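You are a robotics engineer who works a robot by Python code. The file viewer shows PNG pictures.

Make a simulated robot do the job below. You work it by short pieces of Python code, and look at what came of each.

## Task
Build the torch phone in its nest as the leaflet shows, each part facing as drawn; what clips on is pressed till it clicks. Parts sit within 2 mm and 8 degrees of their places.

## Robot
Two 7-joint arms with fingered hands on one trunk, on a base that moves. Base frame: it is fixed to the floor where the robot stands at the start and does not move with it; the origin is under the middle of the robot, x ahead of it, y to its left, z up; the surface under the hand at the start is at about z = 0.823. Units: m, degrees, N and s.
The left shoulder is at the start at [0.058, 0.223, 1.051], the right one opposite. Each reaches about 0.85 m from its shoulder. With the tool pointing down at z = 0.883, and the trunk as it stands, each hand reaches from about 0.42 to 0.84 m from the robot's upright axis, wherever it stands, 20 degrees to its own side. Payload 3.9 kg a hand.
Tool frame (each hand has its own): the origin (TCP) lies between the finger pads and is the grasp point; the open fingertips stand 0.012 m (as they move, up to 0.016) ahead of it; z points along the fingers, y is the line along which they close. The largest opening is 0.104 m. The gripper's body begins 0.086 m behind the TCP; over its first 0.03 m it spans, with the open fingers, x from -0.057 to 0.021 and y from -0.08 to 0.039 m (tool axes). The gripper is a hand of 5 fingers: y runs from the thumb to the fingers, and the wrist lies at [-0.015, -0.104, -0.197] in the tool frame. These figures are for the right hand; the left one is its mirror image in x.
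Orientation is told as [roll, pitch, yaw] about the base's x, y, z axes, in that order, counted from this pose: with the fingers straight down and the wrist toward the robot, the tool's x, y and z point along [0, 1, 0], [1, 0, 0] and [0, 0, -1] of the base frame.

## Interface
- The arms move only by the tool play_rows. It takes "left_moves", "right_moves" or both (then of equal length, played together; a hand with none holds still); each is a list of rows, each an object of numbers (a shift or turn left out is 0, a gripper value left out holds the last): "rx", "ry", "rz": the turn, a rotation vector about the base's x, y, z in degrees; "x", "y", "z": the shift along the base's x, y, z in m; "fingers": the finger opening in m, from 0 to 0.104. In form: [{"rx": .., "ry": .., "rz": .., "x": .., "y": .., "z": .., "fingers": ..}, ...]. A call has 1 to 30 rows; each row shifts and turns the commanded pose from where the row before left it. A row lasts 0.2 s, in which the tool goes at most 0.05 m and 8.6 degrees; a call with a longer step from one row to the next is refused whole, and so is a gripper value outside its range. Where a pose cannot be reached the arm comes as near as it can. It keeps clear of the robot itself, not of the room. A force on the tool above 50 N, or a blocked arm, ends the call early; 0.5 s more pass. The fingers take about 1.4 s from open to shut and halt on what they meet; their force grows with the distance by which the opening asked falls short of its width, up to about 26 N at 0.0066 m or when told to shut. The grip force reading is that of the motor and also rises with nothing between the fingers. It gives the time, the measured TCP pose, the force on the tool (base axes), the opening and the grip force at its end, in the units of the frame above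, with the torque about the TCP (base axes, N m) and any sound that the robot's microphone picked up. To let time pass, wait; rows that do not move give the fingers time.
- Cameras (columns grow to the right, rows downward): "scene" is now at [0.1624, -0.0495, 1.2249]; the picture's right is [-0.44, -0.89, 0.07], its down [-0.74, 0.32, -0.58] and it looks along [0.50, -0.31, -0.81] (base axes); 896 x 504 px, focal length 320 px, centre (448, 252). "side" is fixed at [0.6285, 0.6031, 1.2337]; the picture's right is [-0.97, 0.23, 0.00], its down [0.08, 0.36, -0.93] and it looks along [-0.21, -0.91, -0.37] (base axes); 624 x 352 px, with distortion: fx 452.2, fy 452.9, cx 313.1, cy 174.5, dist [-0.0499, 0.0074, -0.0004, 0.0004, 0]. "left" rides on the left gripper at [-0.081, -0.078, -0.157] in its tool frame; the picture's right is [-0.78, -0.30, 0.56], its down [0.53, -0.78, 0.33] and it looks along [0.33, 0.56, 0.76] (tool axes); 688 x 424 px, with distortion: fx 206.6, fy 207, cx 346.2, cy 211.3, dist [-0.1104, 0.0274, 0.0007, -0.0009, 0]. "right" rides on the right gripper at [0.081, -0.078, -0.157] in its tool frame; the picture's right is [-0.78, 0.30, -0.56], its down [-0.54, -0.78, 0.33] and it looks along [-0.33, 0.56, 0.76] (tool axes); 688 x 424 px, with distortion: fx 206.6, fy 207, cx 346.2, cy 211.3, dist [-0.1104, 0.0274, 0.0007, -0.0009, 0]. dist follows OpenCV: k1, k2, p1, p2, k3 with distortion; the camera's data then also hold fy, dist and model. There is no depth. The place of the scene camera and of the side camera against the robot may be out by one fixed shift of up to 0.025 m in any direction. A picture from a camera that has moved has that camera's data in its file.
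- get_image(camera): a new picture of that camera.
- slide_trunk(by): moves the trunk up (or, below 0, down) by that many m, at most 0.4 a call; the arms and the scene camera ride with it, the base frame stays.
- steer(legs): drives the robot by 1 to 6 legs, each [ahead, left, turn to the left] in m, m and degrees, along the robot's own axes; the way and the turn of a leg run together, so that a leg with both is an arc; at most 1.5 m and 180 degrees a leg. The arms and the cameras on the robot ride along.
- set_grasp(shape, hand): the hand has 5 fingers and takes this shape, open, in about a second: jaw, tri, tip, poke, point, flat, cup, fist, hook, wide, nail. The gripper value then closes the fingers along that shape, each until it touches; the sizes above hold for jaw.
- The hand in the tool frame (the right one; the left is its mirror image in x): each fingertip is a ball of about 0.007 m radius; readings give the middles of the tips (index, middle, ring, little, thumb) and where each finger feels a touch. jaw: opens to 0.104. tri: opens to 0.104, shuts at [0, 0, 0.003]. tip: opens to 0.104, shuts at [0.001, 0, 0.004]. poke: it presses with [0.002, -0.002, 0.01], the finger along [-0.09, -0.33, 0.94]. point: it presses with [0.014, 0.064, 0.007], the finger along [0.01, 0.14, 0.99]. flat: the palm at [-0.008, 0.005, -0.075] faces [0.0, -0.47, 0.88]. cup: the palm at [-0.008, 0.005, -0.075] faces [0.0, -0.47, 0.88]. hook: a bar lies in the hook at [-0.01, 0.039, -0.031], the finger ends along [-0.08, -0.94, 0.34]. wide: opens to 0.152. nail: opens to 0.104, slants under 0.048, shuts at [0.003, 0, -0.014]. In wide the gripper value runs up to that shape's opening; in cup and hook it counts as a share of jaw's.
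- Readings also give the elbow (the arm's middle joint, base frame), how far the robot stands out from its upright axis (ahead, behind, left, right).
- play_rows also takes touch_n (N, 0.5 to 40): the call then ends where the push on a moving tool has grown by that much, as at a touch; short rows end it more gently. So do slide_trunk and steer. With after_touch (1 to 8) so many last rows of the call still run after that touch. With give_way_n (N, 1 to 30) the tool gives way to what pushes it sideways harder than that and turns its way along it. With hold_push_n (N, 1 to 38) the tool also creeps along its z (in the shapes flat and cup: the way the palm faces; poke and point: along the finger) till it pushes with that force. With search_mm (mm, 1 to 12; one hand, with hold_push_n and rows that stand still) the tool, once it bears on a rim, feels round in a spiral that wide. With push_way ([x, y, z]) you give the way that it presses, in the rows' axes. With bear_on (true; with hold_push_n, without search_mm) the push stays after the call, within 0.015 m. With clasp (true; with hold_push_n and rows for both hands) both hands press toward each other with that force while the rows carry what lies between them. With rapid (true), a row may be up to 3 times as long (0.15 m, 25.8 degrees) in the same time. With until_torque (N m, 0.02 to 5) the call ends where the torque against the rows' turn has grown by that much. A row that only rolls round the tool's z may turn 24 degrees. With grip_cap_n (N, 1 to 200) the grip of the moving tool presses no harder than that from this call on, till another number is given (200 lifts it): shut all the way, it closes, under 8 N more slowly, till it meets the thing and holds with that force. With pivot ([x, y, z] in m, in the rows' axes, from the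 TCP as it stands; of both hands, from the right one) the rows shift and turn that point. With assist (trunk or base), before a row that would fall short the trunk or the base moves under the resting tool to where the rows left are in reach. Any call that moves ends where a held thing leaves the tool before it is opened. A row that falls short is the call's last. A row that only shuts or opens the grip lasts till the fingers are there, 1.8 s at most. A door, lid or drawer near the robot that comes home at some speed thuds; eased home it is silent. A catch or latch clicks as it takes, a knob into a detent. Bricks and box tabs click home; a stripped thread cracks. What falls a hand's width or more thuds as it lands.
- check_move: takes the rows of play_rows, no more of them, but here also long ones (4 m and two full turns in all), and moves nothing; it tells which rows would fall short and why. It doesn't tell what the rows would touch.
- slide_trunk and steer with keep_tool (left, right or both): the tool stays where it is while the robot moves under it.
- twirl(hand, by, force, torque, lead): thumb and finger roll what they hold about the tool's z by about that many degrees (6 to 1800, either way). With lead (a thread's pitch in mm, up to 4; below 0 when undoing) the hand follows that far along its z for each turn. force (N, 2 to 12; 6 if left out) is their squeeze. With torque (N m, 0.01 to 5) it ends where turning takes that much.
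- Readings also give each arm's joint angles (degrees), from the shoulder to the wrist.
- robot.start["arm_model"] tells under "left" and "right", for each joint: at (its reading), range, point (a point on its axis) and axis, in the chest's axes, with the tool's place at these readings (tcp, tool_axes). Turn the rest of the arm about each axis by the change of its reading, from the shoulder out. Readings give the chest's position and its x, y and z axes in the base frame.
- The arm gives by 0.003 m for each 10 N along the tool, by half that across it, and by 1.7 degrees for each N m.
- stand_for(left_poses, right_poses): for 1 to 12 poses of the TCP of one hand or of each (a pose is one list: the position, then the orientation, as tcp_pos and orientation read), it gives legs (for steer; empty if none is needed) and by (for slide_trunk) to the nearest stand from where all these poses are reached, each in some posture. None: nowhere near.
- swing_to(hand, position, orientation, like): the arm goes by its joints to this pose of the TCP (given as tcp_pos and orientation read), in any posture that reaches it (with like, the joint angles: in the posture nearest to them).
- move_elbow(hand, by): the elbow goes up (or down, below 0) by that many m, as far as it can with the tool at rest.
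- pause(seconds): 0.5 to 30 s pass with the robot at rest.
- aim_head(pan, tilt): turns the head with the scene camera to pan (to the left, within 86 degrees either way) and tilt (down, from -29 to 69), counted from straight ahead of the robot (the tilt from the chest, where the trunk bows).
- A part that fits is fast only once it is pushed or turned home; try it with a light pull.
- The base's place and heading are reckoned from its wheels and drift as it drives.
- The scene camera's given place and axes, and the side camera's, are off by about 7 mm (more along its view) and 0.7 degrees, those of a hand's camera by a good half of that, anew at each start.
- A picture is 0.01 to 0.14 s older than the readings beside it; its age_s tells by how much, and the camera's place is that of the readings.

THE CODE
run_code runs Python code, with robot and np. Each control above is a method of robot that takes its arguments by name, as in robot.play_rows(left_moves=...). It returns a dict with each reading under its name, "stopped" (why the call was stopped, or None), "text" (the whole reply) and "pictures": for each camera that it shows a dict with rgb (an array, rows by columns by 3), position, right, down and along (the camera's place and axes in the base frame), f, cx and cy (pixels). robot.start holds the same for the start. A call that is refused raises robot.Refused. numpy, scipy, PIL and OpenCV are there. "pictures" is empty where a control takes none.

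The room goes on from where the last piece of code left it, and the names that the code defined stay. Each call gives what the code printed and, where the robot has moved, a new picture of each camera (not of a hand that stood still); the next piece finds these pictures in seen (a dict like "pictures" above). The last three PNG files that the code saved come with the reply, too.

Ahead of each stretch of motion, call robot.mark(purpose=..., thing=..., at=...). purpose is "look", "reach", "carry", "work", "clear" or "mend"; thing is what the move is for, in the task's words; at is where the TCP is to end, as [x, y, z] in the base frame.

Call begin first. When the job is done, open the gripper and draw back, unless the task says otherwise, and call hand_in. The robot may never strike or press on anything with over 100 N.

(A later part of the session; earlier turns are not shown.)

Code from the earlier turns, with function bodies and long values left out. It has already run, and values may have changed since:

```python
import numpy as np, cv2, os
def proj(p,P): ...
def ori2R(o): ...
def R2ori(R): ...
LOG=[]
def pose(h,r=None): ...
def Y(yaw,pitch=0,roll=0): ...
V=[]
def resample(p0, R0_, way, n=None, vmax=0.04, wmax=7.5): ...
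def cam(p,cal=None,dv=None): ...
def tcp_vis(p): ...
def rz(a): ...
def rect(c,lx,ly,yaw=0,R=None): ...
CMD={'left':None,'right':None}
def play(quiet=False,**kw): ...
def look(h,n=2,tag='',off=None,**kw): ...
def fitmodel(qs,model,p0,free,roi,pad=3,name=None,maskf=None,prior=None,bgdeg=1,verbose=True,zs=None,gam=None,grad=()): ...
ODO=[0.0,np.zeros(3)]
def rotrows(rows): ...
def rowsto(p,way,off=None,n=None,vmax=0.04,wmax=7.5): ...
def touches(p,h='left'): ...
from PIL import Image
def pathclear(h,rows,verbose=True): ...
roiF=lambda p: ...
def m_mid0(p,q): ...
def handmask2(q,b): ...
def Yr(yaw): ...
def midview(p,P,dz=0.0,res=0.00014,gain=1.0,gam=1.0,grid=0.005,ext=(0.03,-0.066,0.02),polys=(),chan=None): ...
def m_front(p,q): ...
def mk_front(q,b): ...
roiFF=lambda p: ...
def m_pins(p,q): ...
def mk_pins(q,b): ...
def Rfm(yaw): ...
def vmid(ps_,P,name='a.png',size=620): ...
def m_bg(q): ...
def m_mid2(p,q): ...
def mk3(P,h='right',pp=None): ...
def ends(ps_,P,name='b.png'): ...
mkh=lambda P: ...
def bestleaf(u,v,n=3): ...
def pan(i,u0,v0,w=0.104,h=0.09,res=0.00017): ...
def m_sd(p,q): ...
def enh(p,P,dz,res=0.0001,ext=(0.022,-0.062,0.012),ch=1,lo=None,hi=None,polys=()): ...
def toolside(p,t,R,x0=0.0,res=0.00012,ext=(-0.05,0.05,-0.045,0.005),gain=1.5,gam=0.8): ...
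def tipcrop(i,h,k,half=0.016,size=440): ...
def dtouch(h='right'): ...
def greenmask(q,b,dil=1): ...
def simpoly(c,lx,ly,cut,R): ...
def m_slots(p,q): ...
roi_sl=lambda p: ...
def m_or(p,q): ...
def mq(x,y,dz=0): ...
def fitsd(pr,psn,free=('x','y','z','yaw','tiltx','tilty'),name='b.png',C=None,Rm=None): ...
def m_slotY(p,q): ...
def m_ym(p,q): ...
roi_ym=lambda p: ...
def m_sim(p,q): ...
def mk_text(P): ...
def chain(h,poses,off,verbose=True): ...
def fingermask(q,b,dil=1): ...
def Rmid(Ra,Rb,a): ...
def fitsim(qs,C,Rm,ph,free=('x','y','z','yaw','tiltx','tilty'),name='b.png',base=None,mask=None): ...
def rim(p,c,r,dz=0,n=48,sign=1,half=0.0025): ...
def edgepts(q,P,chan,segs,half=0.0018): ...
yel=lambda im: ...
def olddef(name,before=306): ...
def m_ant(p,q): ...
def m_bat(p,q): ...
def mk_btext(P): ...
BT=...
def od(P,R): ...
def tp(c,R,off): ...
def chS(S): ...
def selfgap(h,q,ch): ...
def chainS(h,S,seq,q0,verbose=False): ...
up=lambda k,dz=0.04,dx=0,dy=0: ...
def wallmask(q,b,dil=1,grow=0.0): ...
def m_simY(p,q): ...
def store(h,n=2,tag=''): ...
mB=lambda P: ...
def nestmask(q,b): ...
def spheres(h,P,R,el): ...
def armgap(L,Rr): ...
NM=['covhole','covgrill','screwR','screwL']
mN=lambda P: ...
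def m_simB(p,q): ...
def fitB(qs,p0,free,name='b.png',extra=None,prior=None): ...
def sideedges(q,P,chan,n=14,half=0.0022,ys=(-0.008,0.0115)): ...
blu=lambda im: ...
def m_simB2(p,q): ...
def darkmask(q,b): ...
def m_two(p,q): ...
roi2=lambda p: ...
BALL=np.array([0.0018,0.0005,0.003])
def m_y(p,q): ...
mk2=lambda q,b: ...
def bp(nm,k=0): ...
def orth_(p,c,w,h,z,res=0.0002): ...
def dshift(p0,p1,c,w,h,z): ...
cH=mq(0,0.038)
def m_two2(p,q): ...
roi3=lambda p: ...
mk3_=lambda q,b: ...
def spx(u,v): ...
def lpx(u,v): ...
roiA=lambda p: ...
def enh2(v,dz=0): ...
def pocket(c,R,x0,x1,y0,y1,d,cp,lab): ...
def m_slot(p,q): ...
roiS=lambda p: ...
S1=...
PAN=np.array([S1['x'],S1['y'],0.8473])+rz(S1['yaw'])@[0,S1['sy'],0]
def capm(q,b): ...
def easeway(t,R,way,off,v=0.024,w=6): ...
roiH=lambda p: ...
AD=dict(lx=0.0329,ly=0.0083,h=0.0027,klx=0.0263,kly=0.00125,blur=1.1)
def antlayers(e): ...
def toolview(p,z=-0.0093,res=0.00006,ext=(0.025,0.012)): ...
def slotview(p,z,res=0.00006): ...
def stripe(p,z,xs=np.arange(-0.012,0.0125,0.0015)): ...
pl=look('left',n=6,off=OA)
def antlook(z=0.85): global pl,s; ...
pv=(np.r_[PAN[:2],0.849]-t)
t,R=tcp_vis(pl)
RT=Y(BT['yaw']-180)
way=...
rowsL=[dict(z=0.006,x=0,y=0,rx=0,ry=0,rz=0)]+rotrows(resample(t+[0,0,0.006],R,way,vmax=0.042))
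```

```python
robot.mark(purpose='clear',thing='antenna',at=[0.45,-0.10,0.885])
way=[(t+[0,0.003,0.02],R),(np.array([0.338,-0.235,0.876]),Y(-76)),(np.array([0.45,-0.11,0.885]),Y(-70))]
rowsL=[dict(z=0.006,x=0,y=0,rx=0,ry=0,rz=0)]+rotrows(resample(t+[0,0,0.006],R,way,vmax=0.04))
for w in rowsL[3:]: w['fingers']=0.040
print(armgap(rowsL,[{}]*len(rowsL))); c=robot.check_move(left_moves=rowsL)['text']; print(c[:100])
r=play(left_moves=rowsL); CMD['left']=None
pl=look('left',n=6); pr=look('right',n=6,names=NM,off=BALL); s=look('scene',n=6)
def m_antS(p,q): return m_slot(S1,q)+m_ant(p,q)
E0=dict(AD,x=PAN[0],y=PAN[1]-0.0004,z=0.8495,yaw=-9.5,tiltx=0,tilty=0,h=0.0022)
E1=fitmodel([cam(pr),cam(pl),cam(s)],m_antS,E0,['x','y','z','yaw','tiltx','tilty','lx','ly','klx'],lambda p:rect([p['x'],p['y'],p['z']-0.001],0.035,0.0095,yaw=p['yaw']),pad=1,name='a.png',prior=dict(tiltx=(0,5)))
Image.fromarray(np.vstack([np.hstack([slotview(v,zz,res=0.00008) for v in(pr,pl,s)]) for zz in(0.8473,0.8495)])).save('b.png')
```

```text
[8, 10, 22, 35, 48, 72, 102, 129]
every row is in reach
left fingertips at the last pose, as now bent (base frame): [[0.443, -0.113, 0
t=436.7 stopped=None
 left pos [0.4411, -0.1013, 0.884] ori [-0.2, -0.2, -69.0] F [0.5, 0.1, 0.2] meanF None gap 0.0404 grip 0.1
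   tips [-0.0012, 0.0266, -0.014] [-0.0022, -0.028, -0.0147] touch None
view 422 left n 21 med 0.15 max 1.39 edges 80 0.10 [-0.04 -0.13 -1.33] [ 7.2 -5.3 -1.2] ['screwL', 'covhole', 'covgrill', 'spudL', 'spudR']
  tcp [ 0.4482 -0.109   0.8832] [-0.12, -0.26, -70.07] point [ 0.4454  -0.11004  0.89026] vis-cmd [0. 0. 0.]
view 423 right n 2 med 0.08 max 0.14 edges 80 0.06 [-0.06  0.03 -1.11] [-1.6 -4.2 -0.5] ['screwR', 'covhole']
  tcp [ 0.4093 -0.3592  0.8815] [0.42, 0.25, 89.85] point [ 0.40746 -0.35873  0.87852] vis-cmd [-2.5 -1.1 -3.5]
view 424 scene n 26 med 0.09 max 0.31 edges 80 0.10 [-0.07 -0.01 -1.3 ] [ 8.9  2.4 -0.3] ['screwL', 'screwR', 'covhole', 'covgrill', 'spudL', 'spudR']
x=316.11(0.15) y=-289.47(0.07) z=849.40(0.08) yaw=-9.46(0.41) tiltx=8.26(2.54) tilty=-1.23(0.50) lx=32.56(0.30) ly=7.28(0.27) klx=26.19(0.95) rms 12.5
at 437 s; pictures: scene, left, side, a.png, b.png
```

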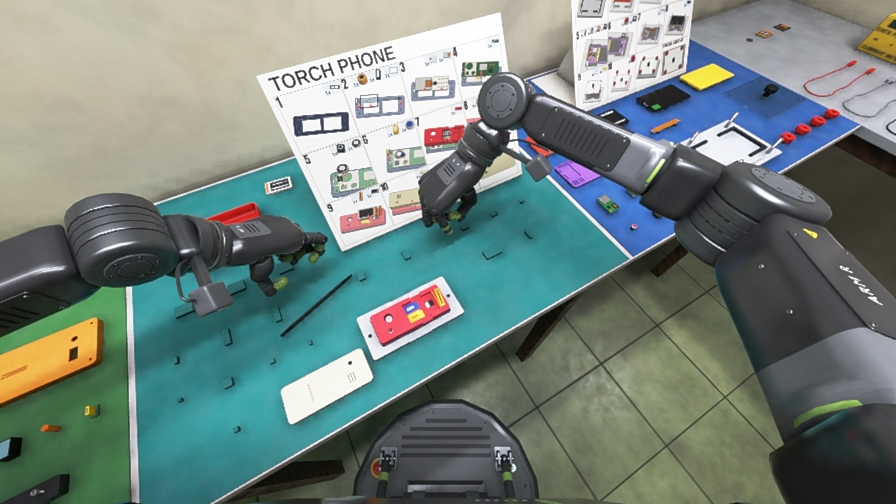

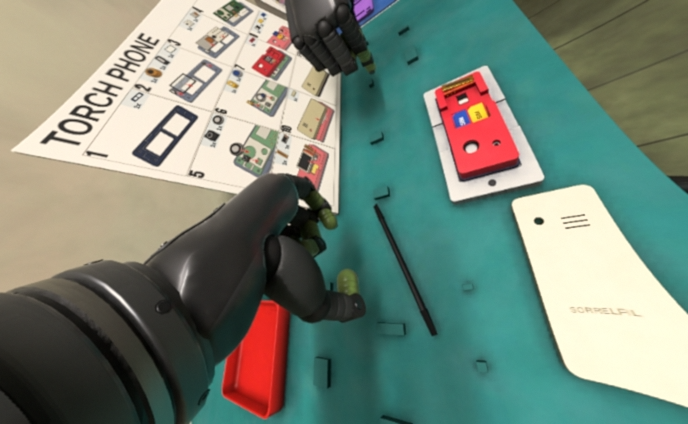

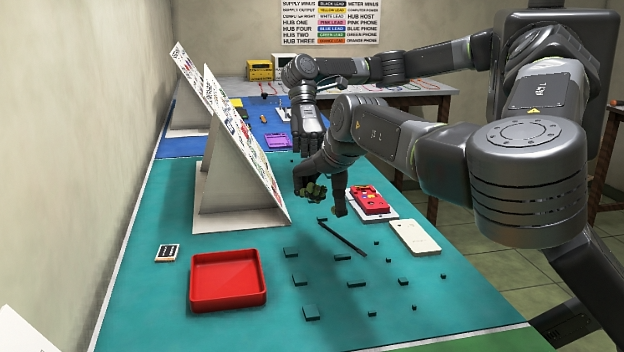

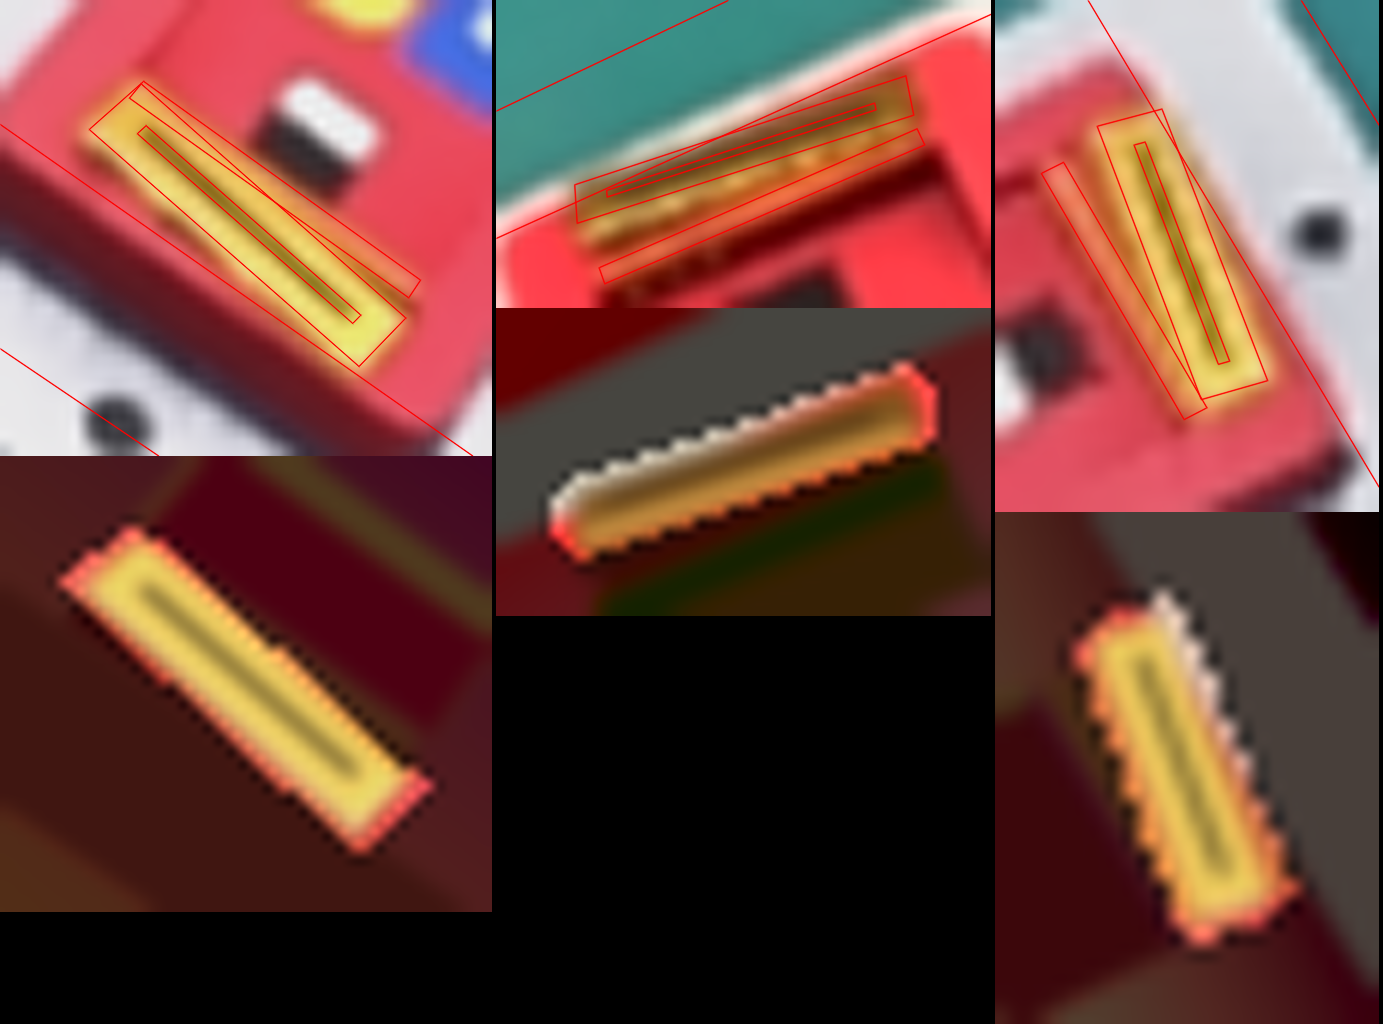

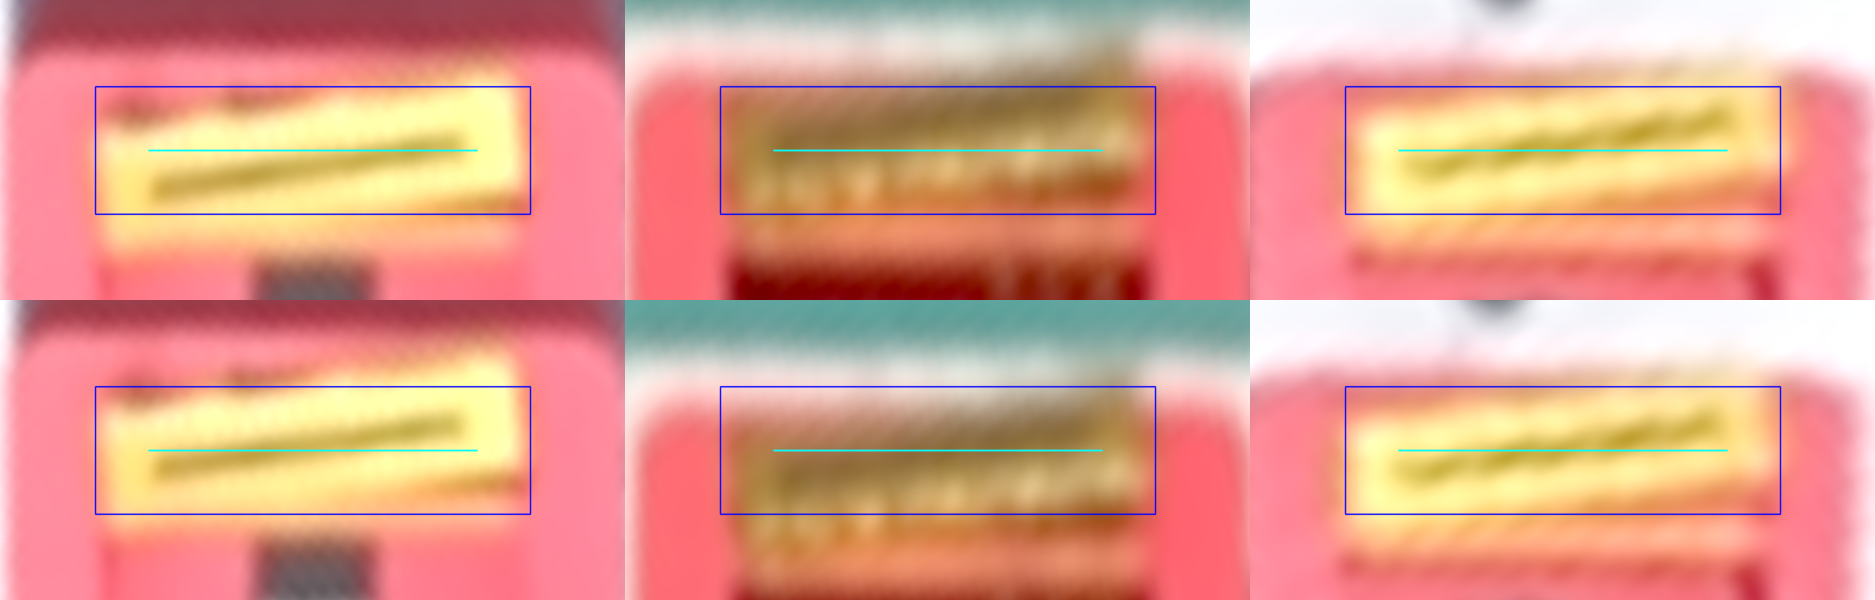

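```python
robot.mark(purpose='mend',thing='antenna',at=[0.329,-0.2935,0.857])
RP=Y(90,-38,0); eA=np.array([E1['x'],E1['y'],0])+rz(E1['yaw'])@[0.011,0,0]; print(eA)
rows=rowsto(pr,[(np.array([0.345,-0.305,0.875]),Y(90,-30)),(np.r_[eA[:2],0.8605],RP)],off=BALL)
print(len(rows),pathclear('right',rows,False),armgap([{}]*len(rows),rows))
r=play(right_moves=rows+[dict()])
pr=look('right',off=BALL,names=NM)
```

```text
[ 0.32695983 -0.29128241  0.        ]
6 [63, 58, 52, 46, 37, 20] [127, 130, 133, 137, 141, 146]
t=438.6 stopped=None
 right pos [0.3268, -0.2882, 0.8627] ori [0.1, -38.1, 91.1] F [0.5, 0.4, 0.1] meanF None gap 0.0 grip 0.0
   tips [0.0036, -0.0004, 0.0035] [0.0057, -0.0031, -0.041] touch None
view 425 right n 1 med 0.10 max 0.10 edges 53 0.16 [-0.    0.12 -1.06] [-2.8 -2.3  0.3] ['screwR']
  tcp [ 0.3291 -0.2928  0.8628] [0.05, -38.02, 90.0] point [ 0.32727 -0.29057  0.86072] vis-cmd [-0.8  1.3 -3.3]
at 439 s; pictures: scene, right, side
```

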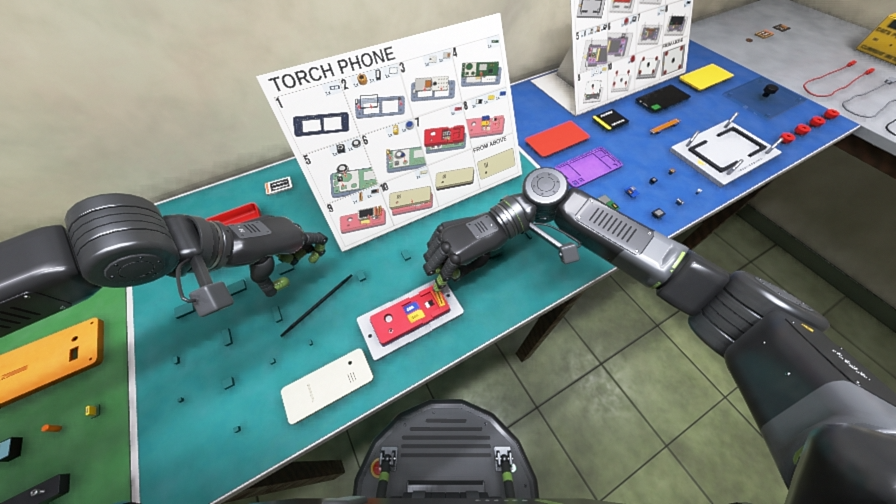

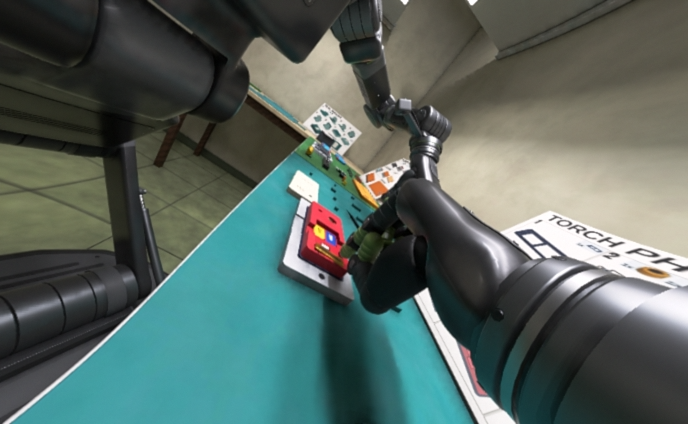

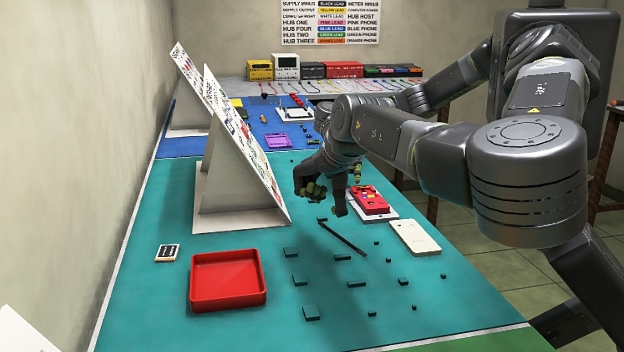

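```python
r=play(right_moves=[dict(z=-0.0035,y=-0.0009),dict(z=-0.001),dict(z=-0.001),dict(z=-0.001),dict(z=-0.001),dict(z=-0.0008)],touch_n=1.3)
pr=look('right',n=4,off=BALL,names=NM); print(touches(pr,'right')); dtouch(); pl=look('left',n=4); s=look('scene',n=4)
def av(): Image.fromarray(np.vstack([np.hstack([slotview(v,zz,res=0.00008) for v in(pr,pl,s)]) for zz in(0.8473,0.8495)])).save('b.png')
av()
```

```text
t=440.4 stopped=stopped in row 6 (right hand): the force on the tool changed by as much as was asked; the commanded pose now lies on the row's line, as far along as the tool got
 right pos [0.326, -0.2885, 0.8559] ori [-0.2, -38.0, 91.0] F [0.5, -0.1, 1.1] meanF None gap 0.0 grip 0.1
   tips [0.0019, 0.0012, 0.003] [0.0057, -0.0031, -0.041] touch [[0.0022, -0.0035, 0.0075], None, None, None, None]
 stopped in row 6 (right hand): the force on the tool changed by as much as was asked; the commanded pose now lies on the row's line, as far along as the tool got
view 426 right n 0 med 0.00 max 0.00 edges 52 0.15 [-0.03  0.15 -1.2 ] [-1.1 -0.7 -1.2] []
  tcp [ 0.3291 -0.2909  0.8535] [0.13, -38.05, 89.84] point [ 0.32732 -0.28869  0.85146] vis-cmd [0. 0. 0.]
[[326.9, -289.1, 845.5], None, None, None, None]
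   d [ 0.3 -4.7  4.5] None
view 427 left n 23 med 0.14 max 1.43 edges 77 0.08 [ 0.   -0.12 -1.33] [ 7.1 -5.7 -1.2] ['screwL', 'covhole', 'covgrill', 'spudL', 'spudR']
  tcp [ 0.4477 -0.1094  0.8835] [-0.07, -0.25, -70.07] point [ 0.44487 -0.11039  0.89048] vis-cmd [-0.5 -0.4  0.2]
view 428 scene n 32 med 0.09 max 0.35 edges 79 0.09 [-0.05 -0.02 -1.31] [ 8.9  2.3 -0.5] ['screwL', 'covhole', 'covgrill', 'spudL', 'spudR']
at 440 s; pictures: scene, right, side, b.png
```

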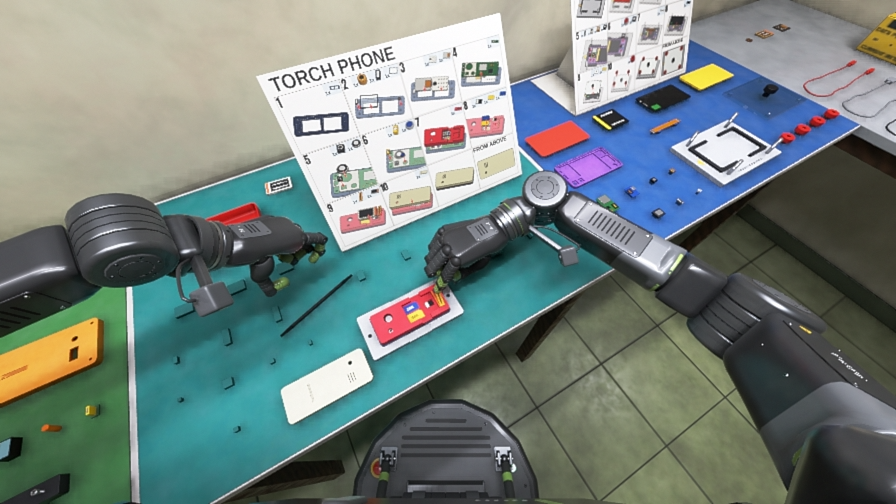

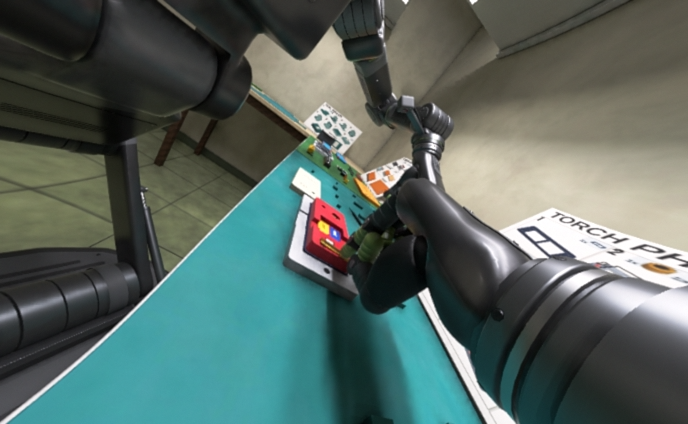

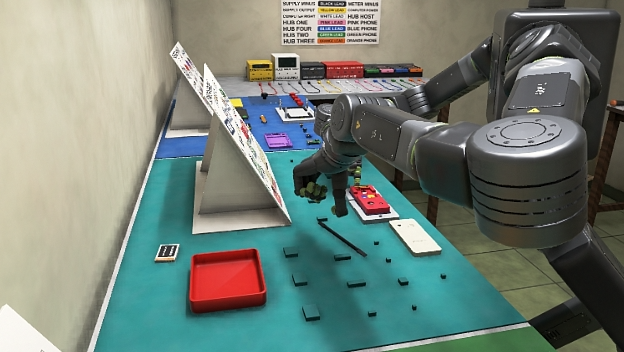

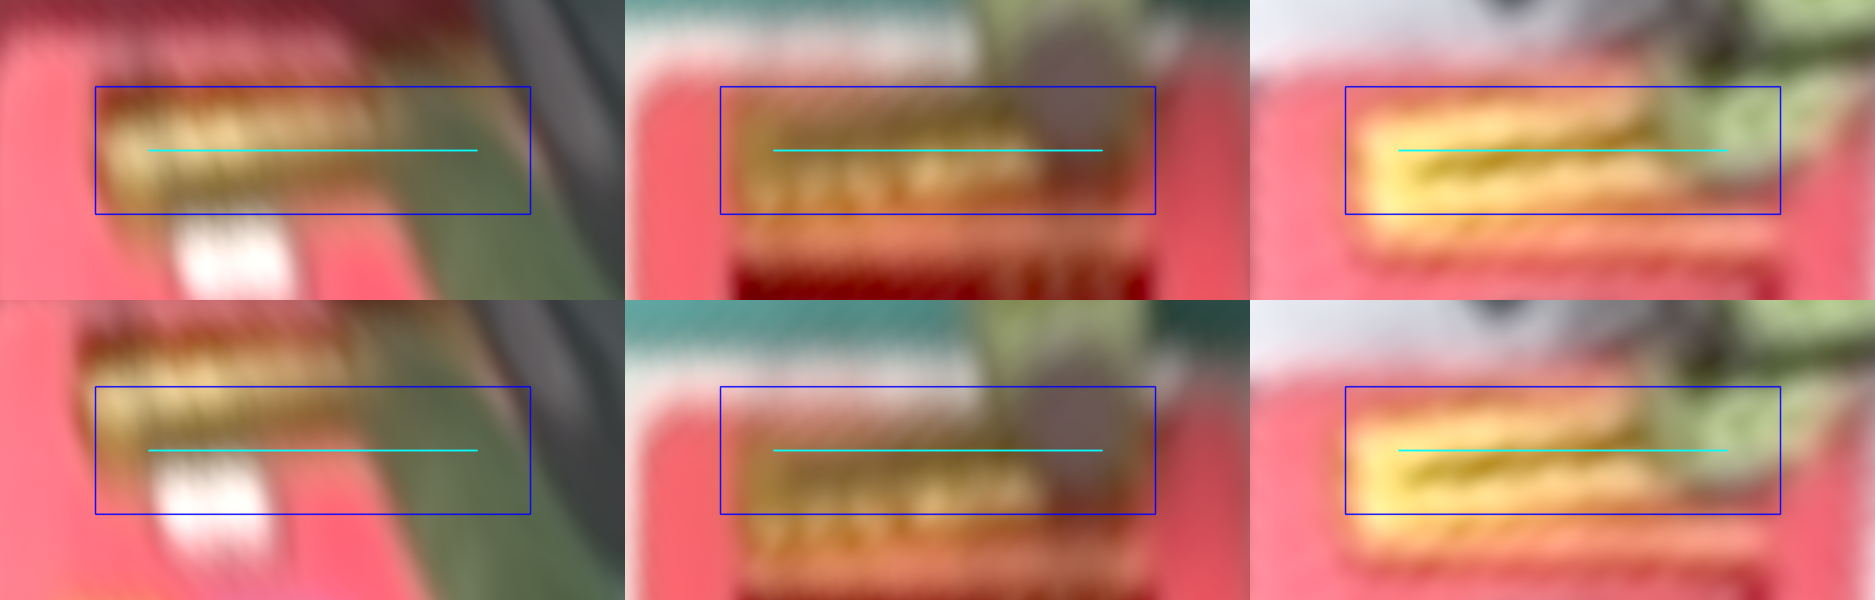

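```python
r=play(right_moves=[dict(y=0.0007)]*4+[dict()],hold_push_n=1.5,push_way=[0,0,-1])
pr=look('right',n=2,off=BALL,names=NM); dtouch(); pl=look('left',n=4); s=look('scene',n=4); av()
print([float(x) for x in stripe(s,0.8485)])
```

```text
t=441.7 stopped=None
 right pos [0.3256, -0.2861, 0.8571] ori [-0.2, -38.0, 91.1] F [-0.1, -0.3, 2.4] meanF None gap 0.0 grip 0.1
   tips [0.0023, -0.0013, 0.0031] [0.0057, -0.0031, -0.041] touch [[0.0037, -0.0049, 0.0068], None, None, None, None]
view 429 right n 0 med 0.00 max 0.00 edges 48 0.10 [ 0.02  0.14 -1.13] [-1.5 -1.8 -1. ] []
  tcp [ 0.329  -0.2893  0.8546] [0.03, -38.09, 89.9] point [ 0.32722 -0.28707  0.85251] vis-cmd [0. 0. 0.]
   d [ 1.4 -3.6  3.7] None
view 430 left n 23 med 0.14 max 1.39 edges 78 0.08 [-0.   -0.12 -1.33] [ 7.  -5.7 -1.1] ['screwL', 'covhole', 'covgrill', 'spudL', 'spudR']
  tcp [ 0.4476 -0.1094  0.8835] [-0.06, -0.26, -70.07] point [ 0.44482 -0.11036  0.89054] vis-cmd [-0.6 -0.3  0.3]
view 431 scene n 32 med 0.08 max 0.36 edges 77 0.09 [-0.05 -0.02 -1.31] [ 8.8  2.3 -0.4] ['screwL', 'covhole', 'covgrill', 'spudL', 'spudR']
[1.9, 1.7, 1.45, 1.3, 1.0, 0.75, 0.8, 0.55, 0.2, -0.05, -0.3, -0.65, -1.05, -0.1, -2.25, -2.25, 2.2]
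at 442 s; pictures: scene, side, b.png
```

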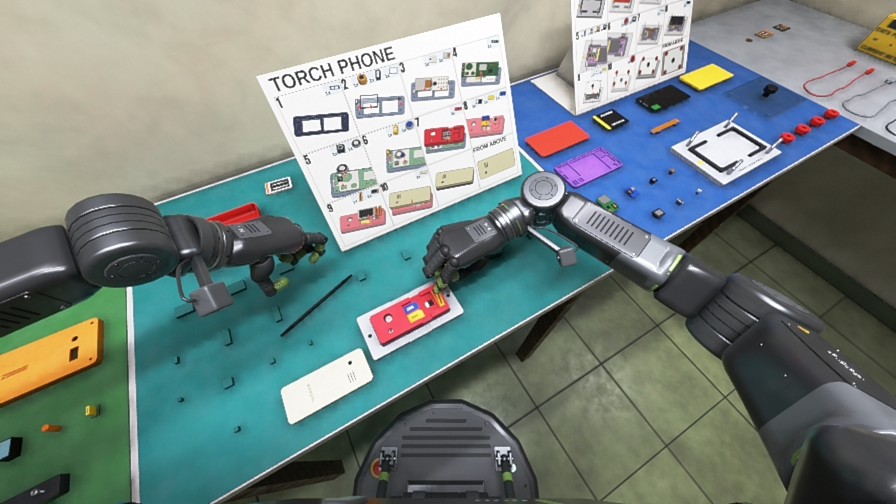

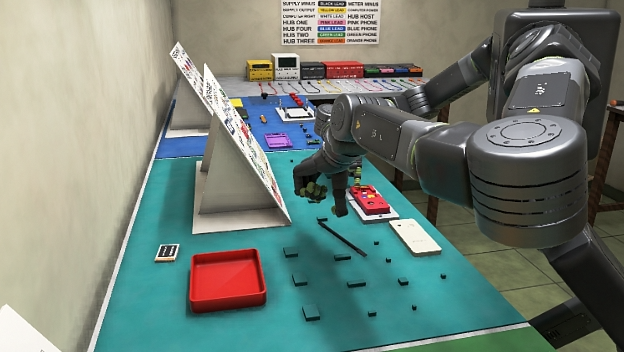

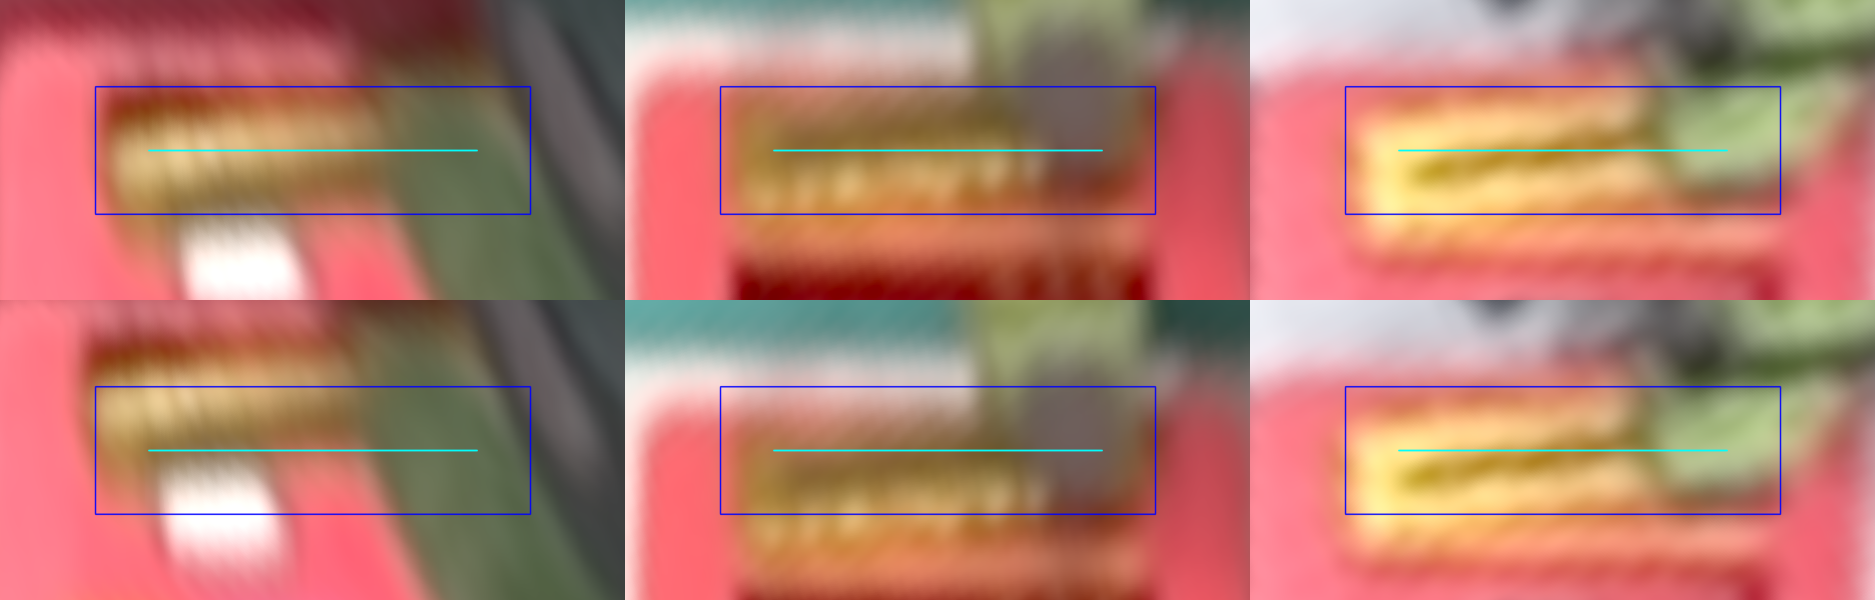

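```python
r=play(right_moves=[dict(y=0.0008)]*3+[dict()]*2,hold_push_n=1.5,push_way=[0,0,-1])
pr=look('right',n=2,off=BALL,names=NM); dtouch(); pl=look('left',n=4); s=look('scene',n=4); av()
print([float(x) for x in stripe(s,0.8485)]); print('phone',dshift(V[424],s,cH,0.040,0.034,0.8473))
```

```text
t=443.2 stopped=None
 right pos [0.3253, -0.2837, 0.8554] ori [-0.2, -38.0, 91.1] F [-0.2, 0.0, 0.9] meanF [0.22, 0.06, 0.06] gap 0.0 grip 0.0
   tips [0.0021, 0.0023, 0.0038] [0.0057, -0.0031, -0.041] touch [[0.0019, -0.0034, 0.0075], None, None, None, None]
view 432 right n 0 med 0.00 max 0.00 edges 50 0.16 [ 0.1   0.1  -1.17] [-0.8 -2.4 -0.5] []
  tcp [ 0.3288 -0.2878  0.8545] [-0.03, -38.16, 89.99] point [ 0.32696 -0.28552  0.85242] vis-cmd [0. 0. 0.]
   d [-0.2 -5.7  3.7] None
view 433 left n 23 med 0.13 max 1.35 edges 80 0.07 [-0.01 -0.12 -1.33] [ 7.  -5.7 -1.1] ['screwL', 'covhole', 'covgrill', 'spudL', 'spudR']
  tcp [ 0.4477 -0.1093  0.8835] [-0.06, -0.26, -70.07] point [ 0.44487 -0.11029  0.89055] vis-cmd [-0.5 -0.3  0.3]
view 434 scene n 32 med 0.10 max 0.40 edges 79 0.08 [-0.05 -0.02 -1.31] [ 8.9  2.3 -0.5] ['screwL', 'covhole', 'covgrill', 'spudL', 'spudR']
[1.15, 1.3, 1.15, 0.95, 0.95, 0.75, 0.65, 0.65, 0.5, 0.4, 0.2, 0.05, 0.45, 0.1, -0.65, -1.5, -0.05]
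phone [0.1  0.61]
at 443 s; pictures: scene, side, b.png
```

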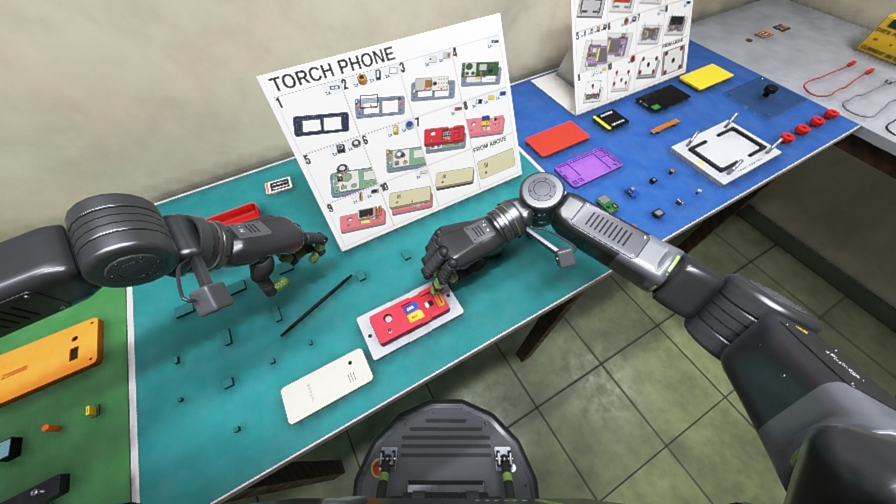

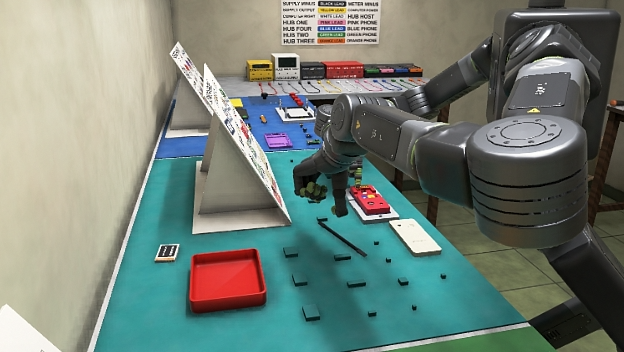

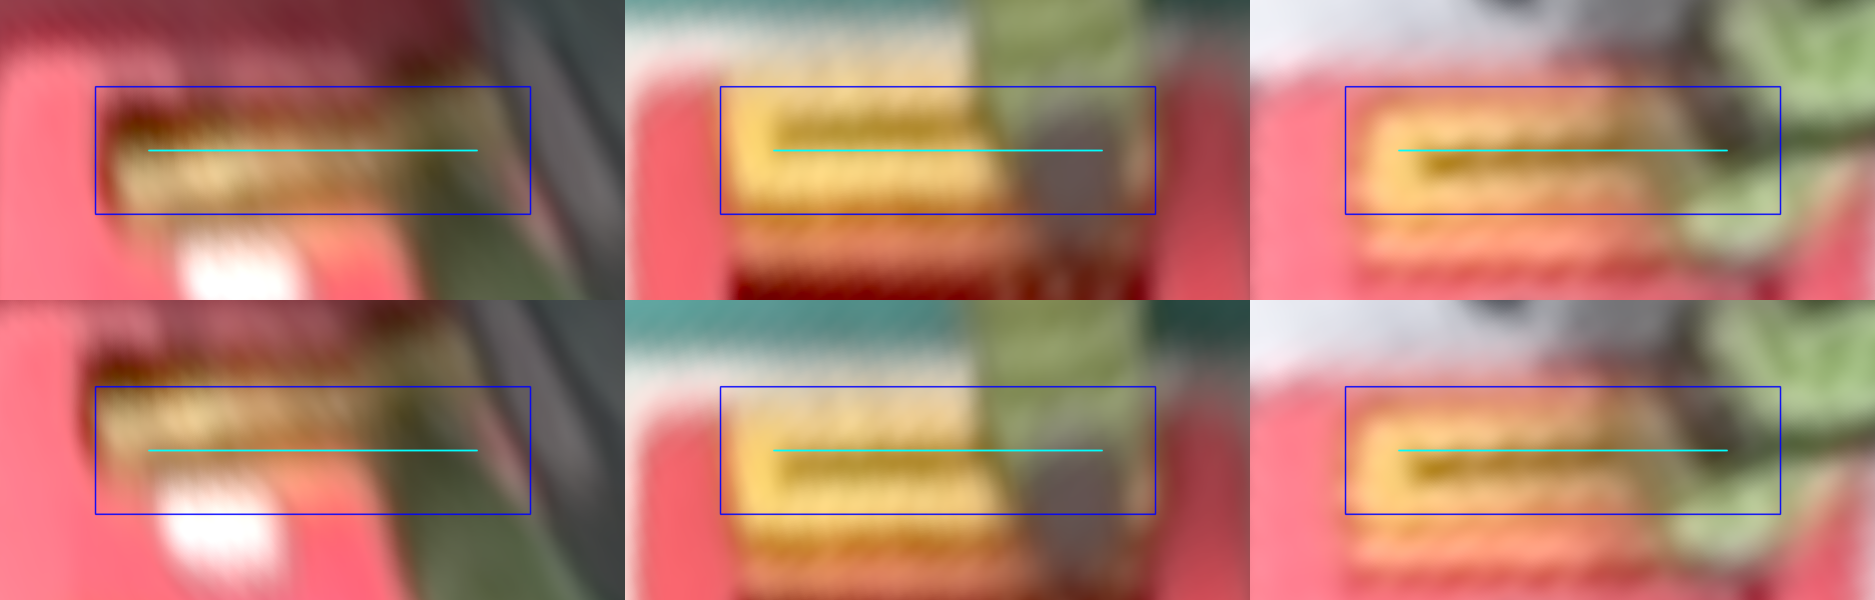

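```python
print('phone',dshift(V[424],s,cH,0.040,0.034,0.8473),dshift(V[422],pl,cH,0.040,0.034,0.8473),'sims',dshift(V[424],s,mq(0,-0.008),0.036,0.028,0.8416),dshift(V[422],pl,mq(0,-0.012),0.036,0.020,0.8416))
def xmask(x0):
    def f(q,b):
        P=np.array([[x,y,z] for x in(PAN[0]+x0,PAN[0]+0.03) for y in(PAN[1]-0.02,PAN[1]+0.02) for z in(0.847,0.850)])
        m=np.zeros((b[3]-b[1],b[2]-b[0]),np.uint8); cv2.fillConvexPoly(m,cv2.convexHull(np.round(proj(q,P)-b[:2]).astype(np.int32)),1); return m>0
    return f
S2=dict(S1,y=S1['y']+0.0005)
def m_antS(p,q): return m_slot(S2,q)+m_ant(p,q)
roiE=lambda p:rect([p['x'],p['y'],p['z']-0.001],0.035,0.0095,yaw=p['yaw'])
E2=fitmodel([cam(pl),cam(s)],m_antS,dict(E1,y=PAN[1]+0.0004,z=0.8488,yaw=-5,tiltx=-8,tilty=3,lx=0.033,ly=0.008,klx=0.0262),['x','y','z','yaw','tiltx','tilty'],roiE,pad=1,name='a.png',maskf=xmask(0.0035),prior=dict(tiltx=(-5,8)))
```

```text
phone [0.1  0.61] [0.01 0.63] sims [0.06 0.43] [0.09 0.53]
x=316.66(0.27) y=-288.66(0.41) z=849.45(0.34) yaw=-6.29(2.74) tiltx=-30.11(2.58) tilty=2.68(2.46) rms 11.6
at 443 s; pictures: a.png
```

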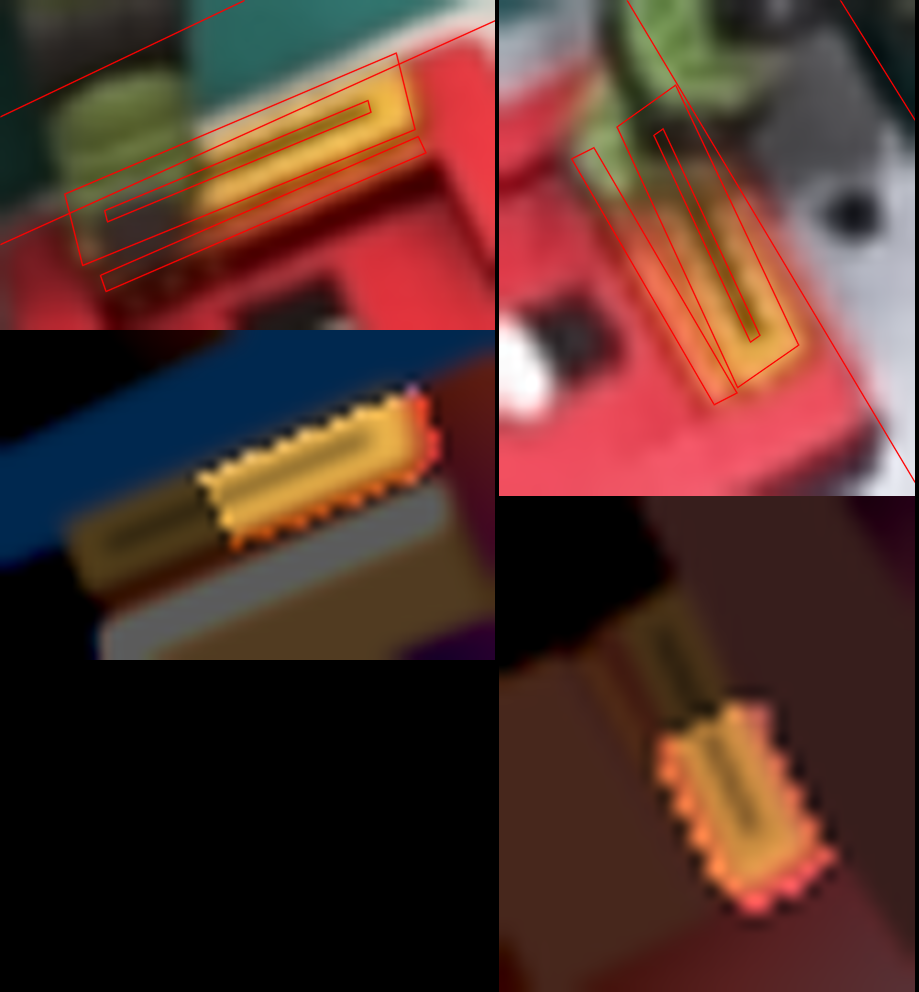

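```python
for i,l in enumerate(LOG):
    if l.get('right_shape')=='poke' and l.get('right_touch') and i>200:
        t=np.array(l['right_tcp_pos']); R=ori2R(l['right_orientation']); T=l['right_touch'][0]; b=np.array(l['right_fingertips'][0])
        if T is not None: print(i,l['time_s'],l['right_orientation'],t,l['right_force'],'touch rel tcp',np.round(R@T*1e3,1),'rel ball',np.round(R@(T-b)*1e3,1))
for i in range(369,374): 
    if V[i]['cam']=='right': t,R=tcp_vis(V[i]); print(i,np.round(t,4),np.round(R2ori(R),1))
```

```text
222 390.2 [-0.4, -22.3, 91.6] [ 0.3068 -0.2422  0.8499] [-0.8, 1.3, 4.4] touch rel tcp [-4.3  5.5 -8. ] rel ball [-2.3  4.7 -5.3]
223 391.5 [-0.3, -22.3, 91.7] [ 0.3084 -0.2431  0.851 ] [-0.5, -0.7, 3.0] touch rel tcp [-5.2  7.8 -9. ] rel ball [-3.5  5.8 -6.3]
225 393.8 [0.3, -37.9, 91.0] [ 0.3076 -0.2386  0.8491] [0.8, 0.2, 1.8] touch rel tcp [-3.1  2.5 -7.9] rel ball [-0.6  0.7 -5.5]
226 394.8 [0.3, -37.9, 91.0] [ 0.3093 -0.2389  0.8474] [-0.9, -0.4, 1.2] touch rel tcp [-2.4  2.7 -7.9] rel ball [-0.2  0.9 -6.2]
227 396.4 [0.2, -38.0, 90.9] [ 0.3087 -0.2387  0.848 ] [-0.3, -0.7, 7.1] touch rel tcp [-3.7  6.4 -6.7] rel ball [-1.6  3.1 -5.4]
229 399.3 [0.2, -37.9, 90.9] [ 0.3236 -0.238   0.8486] [-0.4, -0.3, 0.2] touch rel tcp [-2.7  2.2 -8. ] rel ball [-0.4 -0.5 -6.3]
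230 400.2 [0.2, -38.0, 91.0] [ 0.322  -0.2374  0.8493] [1.0, -0.9, 2.3] touch rel tcp [-2.1  0.9 -8.8] rel ball [-0.  -0.6 -6.6]
231 401.3 [0.2, -38.0, 91.0] [ 0.3225 -0.2385  0.8469] [0.0, -0.8, 5.4] touch rel tcp [-2.5  2.3 -6.6] rel ball [-0.4 -0.3 -4.4]
233 404.0 [0.2, -37.8, 90.8] [ 0.3166 -0.2659  0.8487] [-0.4, 0.1, 0.4] touch rel tcp [-1.4  2.5 -8.6] rel ball [ 0.5  0.5 -5.6]
234 405.2 [0.2, -38.0, 91.0] [ 0.3165 -0.266   0.8475] [0.4, -1.4, 5.5] touch rel tcp [-1.2  3.1 -6.3] rel ball [ 0.7 -0.7 -5.5]
252 440.4 [-0.2, -38.0, 91.0] [ 0.326  -0.2885  0.8559] [0.5, -0.1, 1.1] touch rel tcp [-2.2  1.8 -8.1] rel ball [-0.3 -0.9 -6.4]
253 441.7 [-0.2, -38.0, 91.1] [ 0.3256 -0.2861  0.8571] [-0.1, -0.3, 2.4] touch rel tcp [-3.7  0.3 -8.4] rel ball [-1.4 -0.6 -5.1]
254 443.2 [-0.2, -38.0, 91.1] [ 0.3253 -0.2837  0.8554] [-0.2, 0.0, 0.9] touch rel tcp [-1.9  1.9 -8. ] rel ball [ 0.3 -2.2 -6.4]
369 [ 0.3105 -0.2483  0.854 ] [ -0.4 -22.3  90.5]
370 [ 0.3103 -0.248   0.8495] [ -0.4 -22.3  90.5]
371 [ 0.3129 -0.2485  0.8497] [ -0.4 -22.4  90.4]
at 443 s; pictures: none, as the robot has not moved
```

```python
t,R=pose('right'); tg=np.array([0.3223,-0.3000,0.8605]); RQ=ori2R([0,-23,91.1])
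rows=[dict(z=0.005,x=0,y=0,rx=0,ry=0,rz=0)]+rotrows(resample(t+[0,0,0.005],R,[(tg,RQ)],n=3)) if False else None
A=rz(ODO[0]); rows=[dict(z=0.005)]+resample(t+[0,0,0.005],R,[(tg,RQ)],n=3)
r=play(right_moves=rows+[dict()]); CMD['right']=None
pr=look('right',n=4,off=BALL,names=NM); pl=look('left',n=4); s=look('scene',n=4); av()
E3=fitmodel([cam(pl),cam(s)],m_antS,dict(E2,tiltx=-12),['x','y','z','yaw','tiltx','tilty'],roiE,pad=1,name='a.png',maskf=greenmask if False else capm,prior=dict(tiltx=(-10,10)))
```

```text
t=444.7 stopped=None
 right pos [0.3221, -0.2995, 0.8621] ori [0.2, -23.3, 90.9] F [-0.1, -0.1, 0.2] meanF None gap 0.0 grip 0.1
   tips [0.0015, -0.0003, 0.0022] [0.0057, -0.0031, -0.041] touch None
view 435 right n 0 med 0.00 max 0.00 edges 48 0.07 [ 0.02  0.05 -1.23] [-2.5 -4.2 -0.7] []
  tcp [ 0.3251 -0.3053  0.8601] [0.15, -23.24, 89.75] point [ 0.32329 -0.30365  0.85754] vis-cmd [0. 0. 0.]
view 436 left n 23 med 0.13 max 1.43 edges 79 0.09 [-0.01 -0.12 -1.32] [ 7.  -5.7 -1.2] ['screwL', 'covhole', 'covgrill', 'spudL', 'spudR']
  tcp [ 0.4477 -0.1094  0.8835] [-0.07, -0.25, -70.07] point [ 0.44491 -0.11043  0.89048] vis-cmd [-0.5 -0.4  0.2]
view 437 scene n 32 med 0.09 max 0.27 edges 79 0.09 [-0.05 -0.02 -1.31] [ 8.9  2.4 -0.4] ['screwL', 'covhole', 'covgrill', 'spudL', 'spudR']
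x=317.37(0.28) y=-289.07(0.20) z=849.31(0.27) yaw=-4.18(1.02) tiltx=12.52(3.32) tilty=-1.12(1.51) rms 14.2
at 445 s; pictures: scene, right, side, b.png, a.png
```

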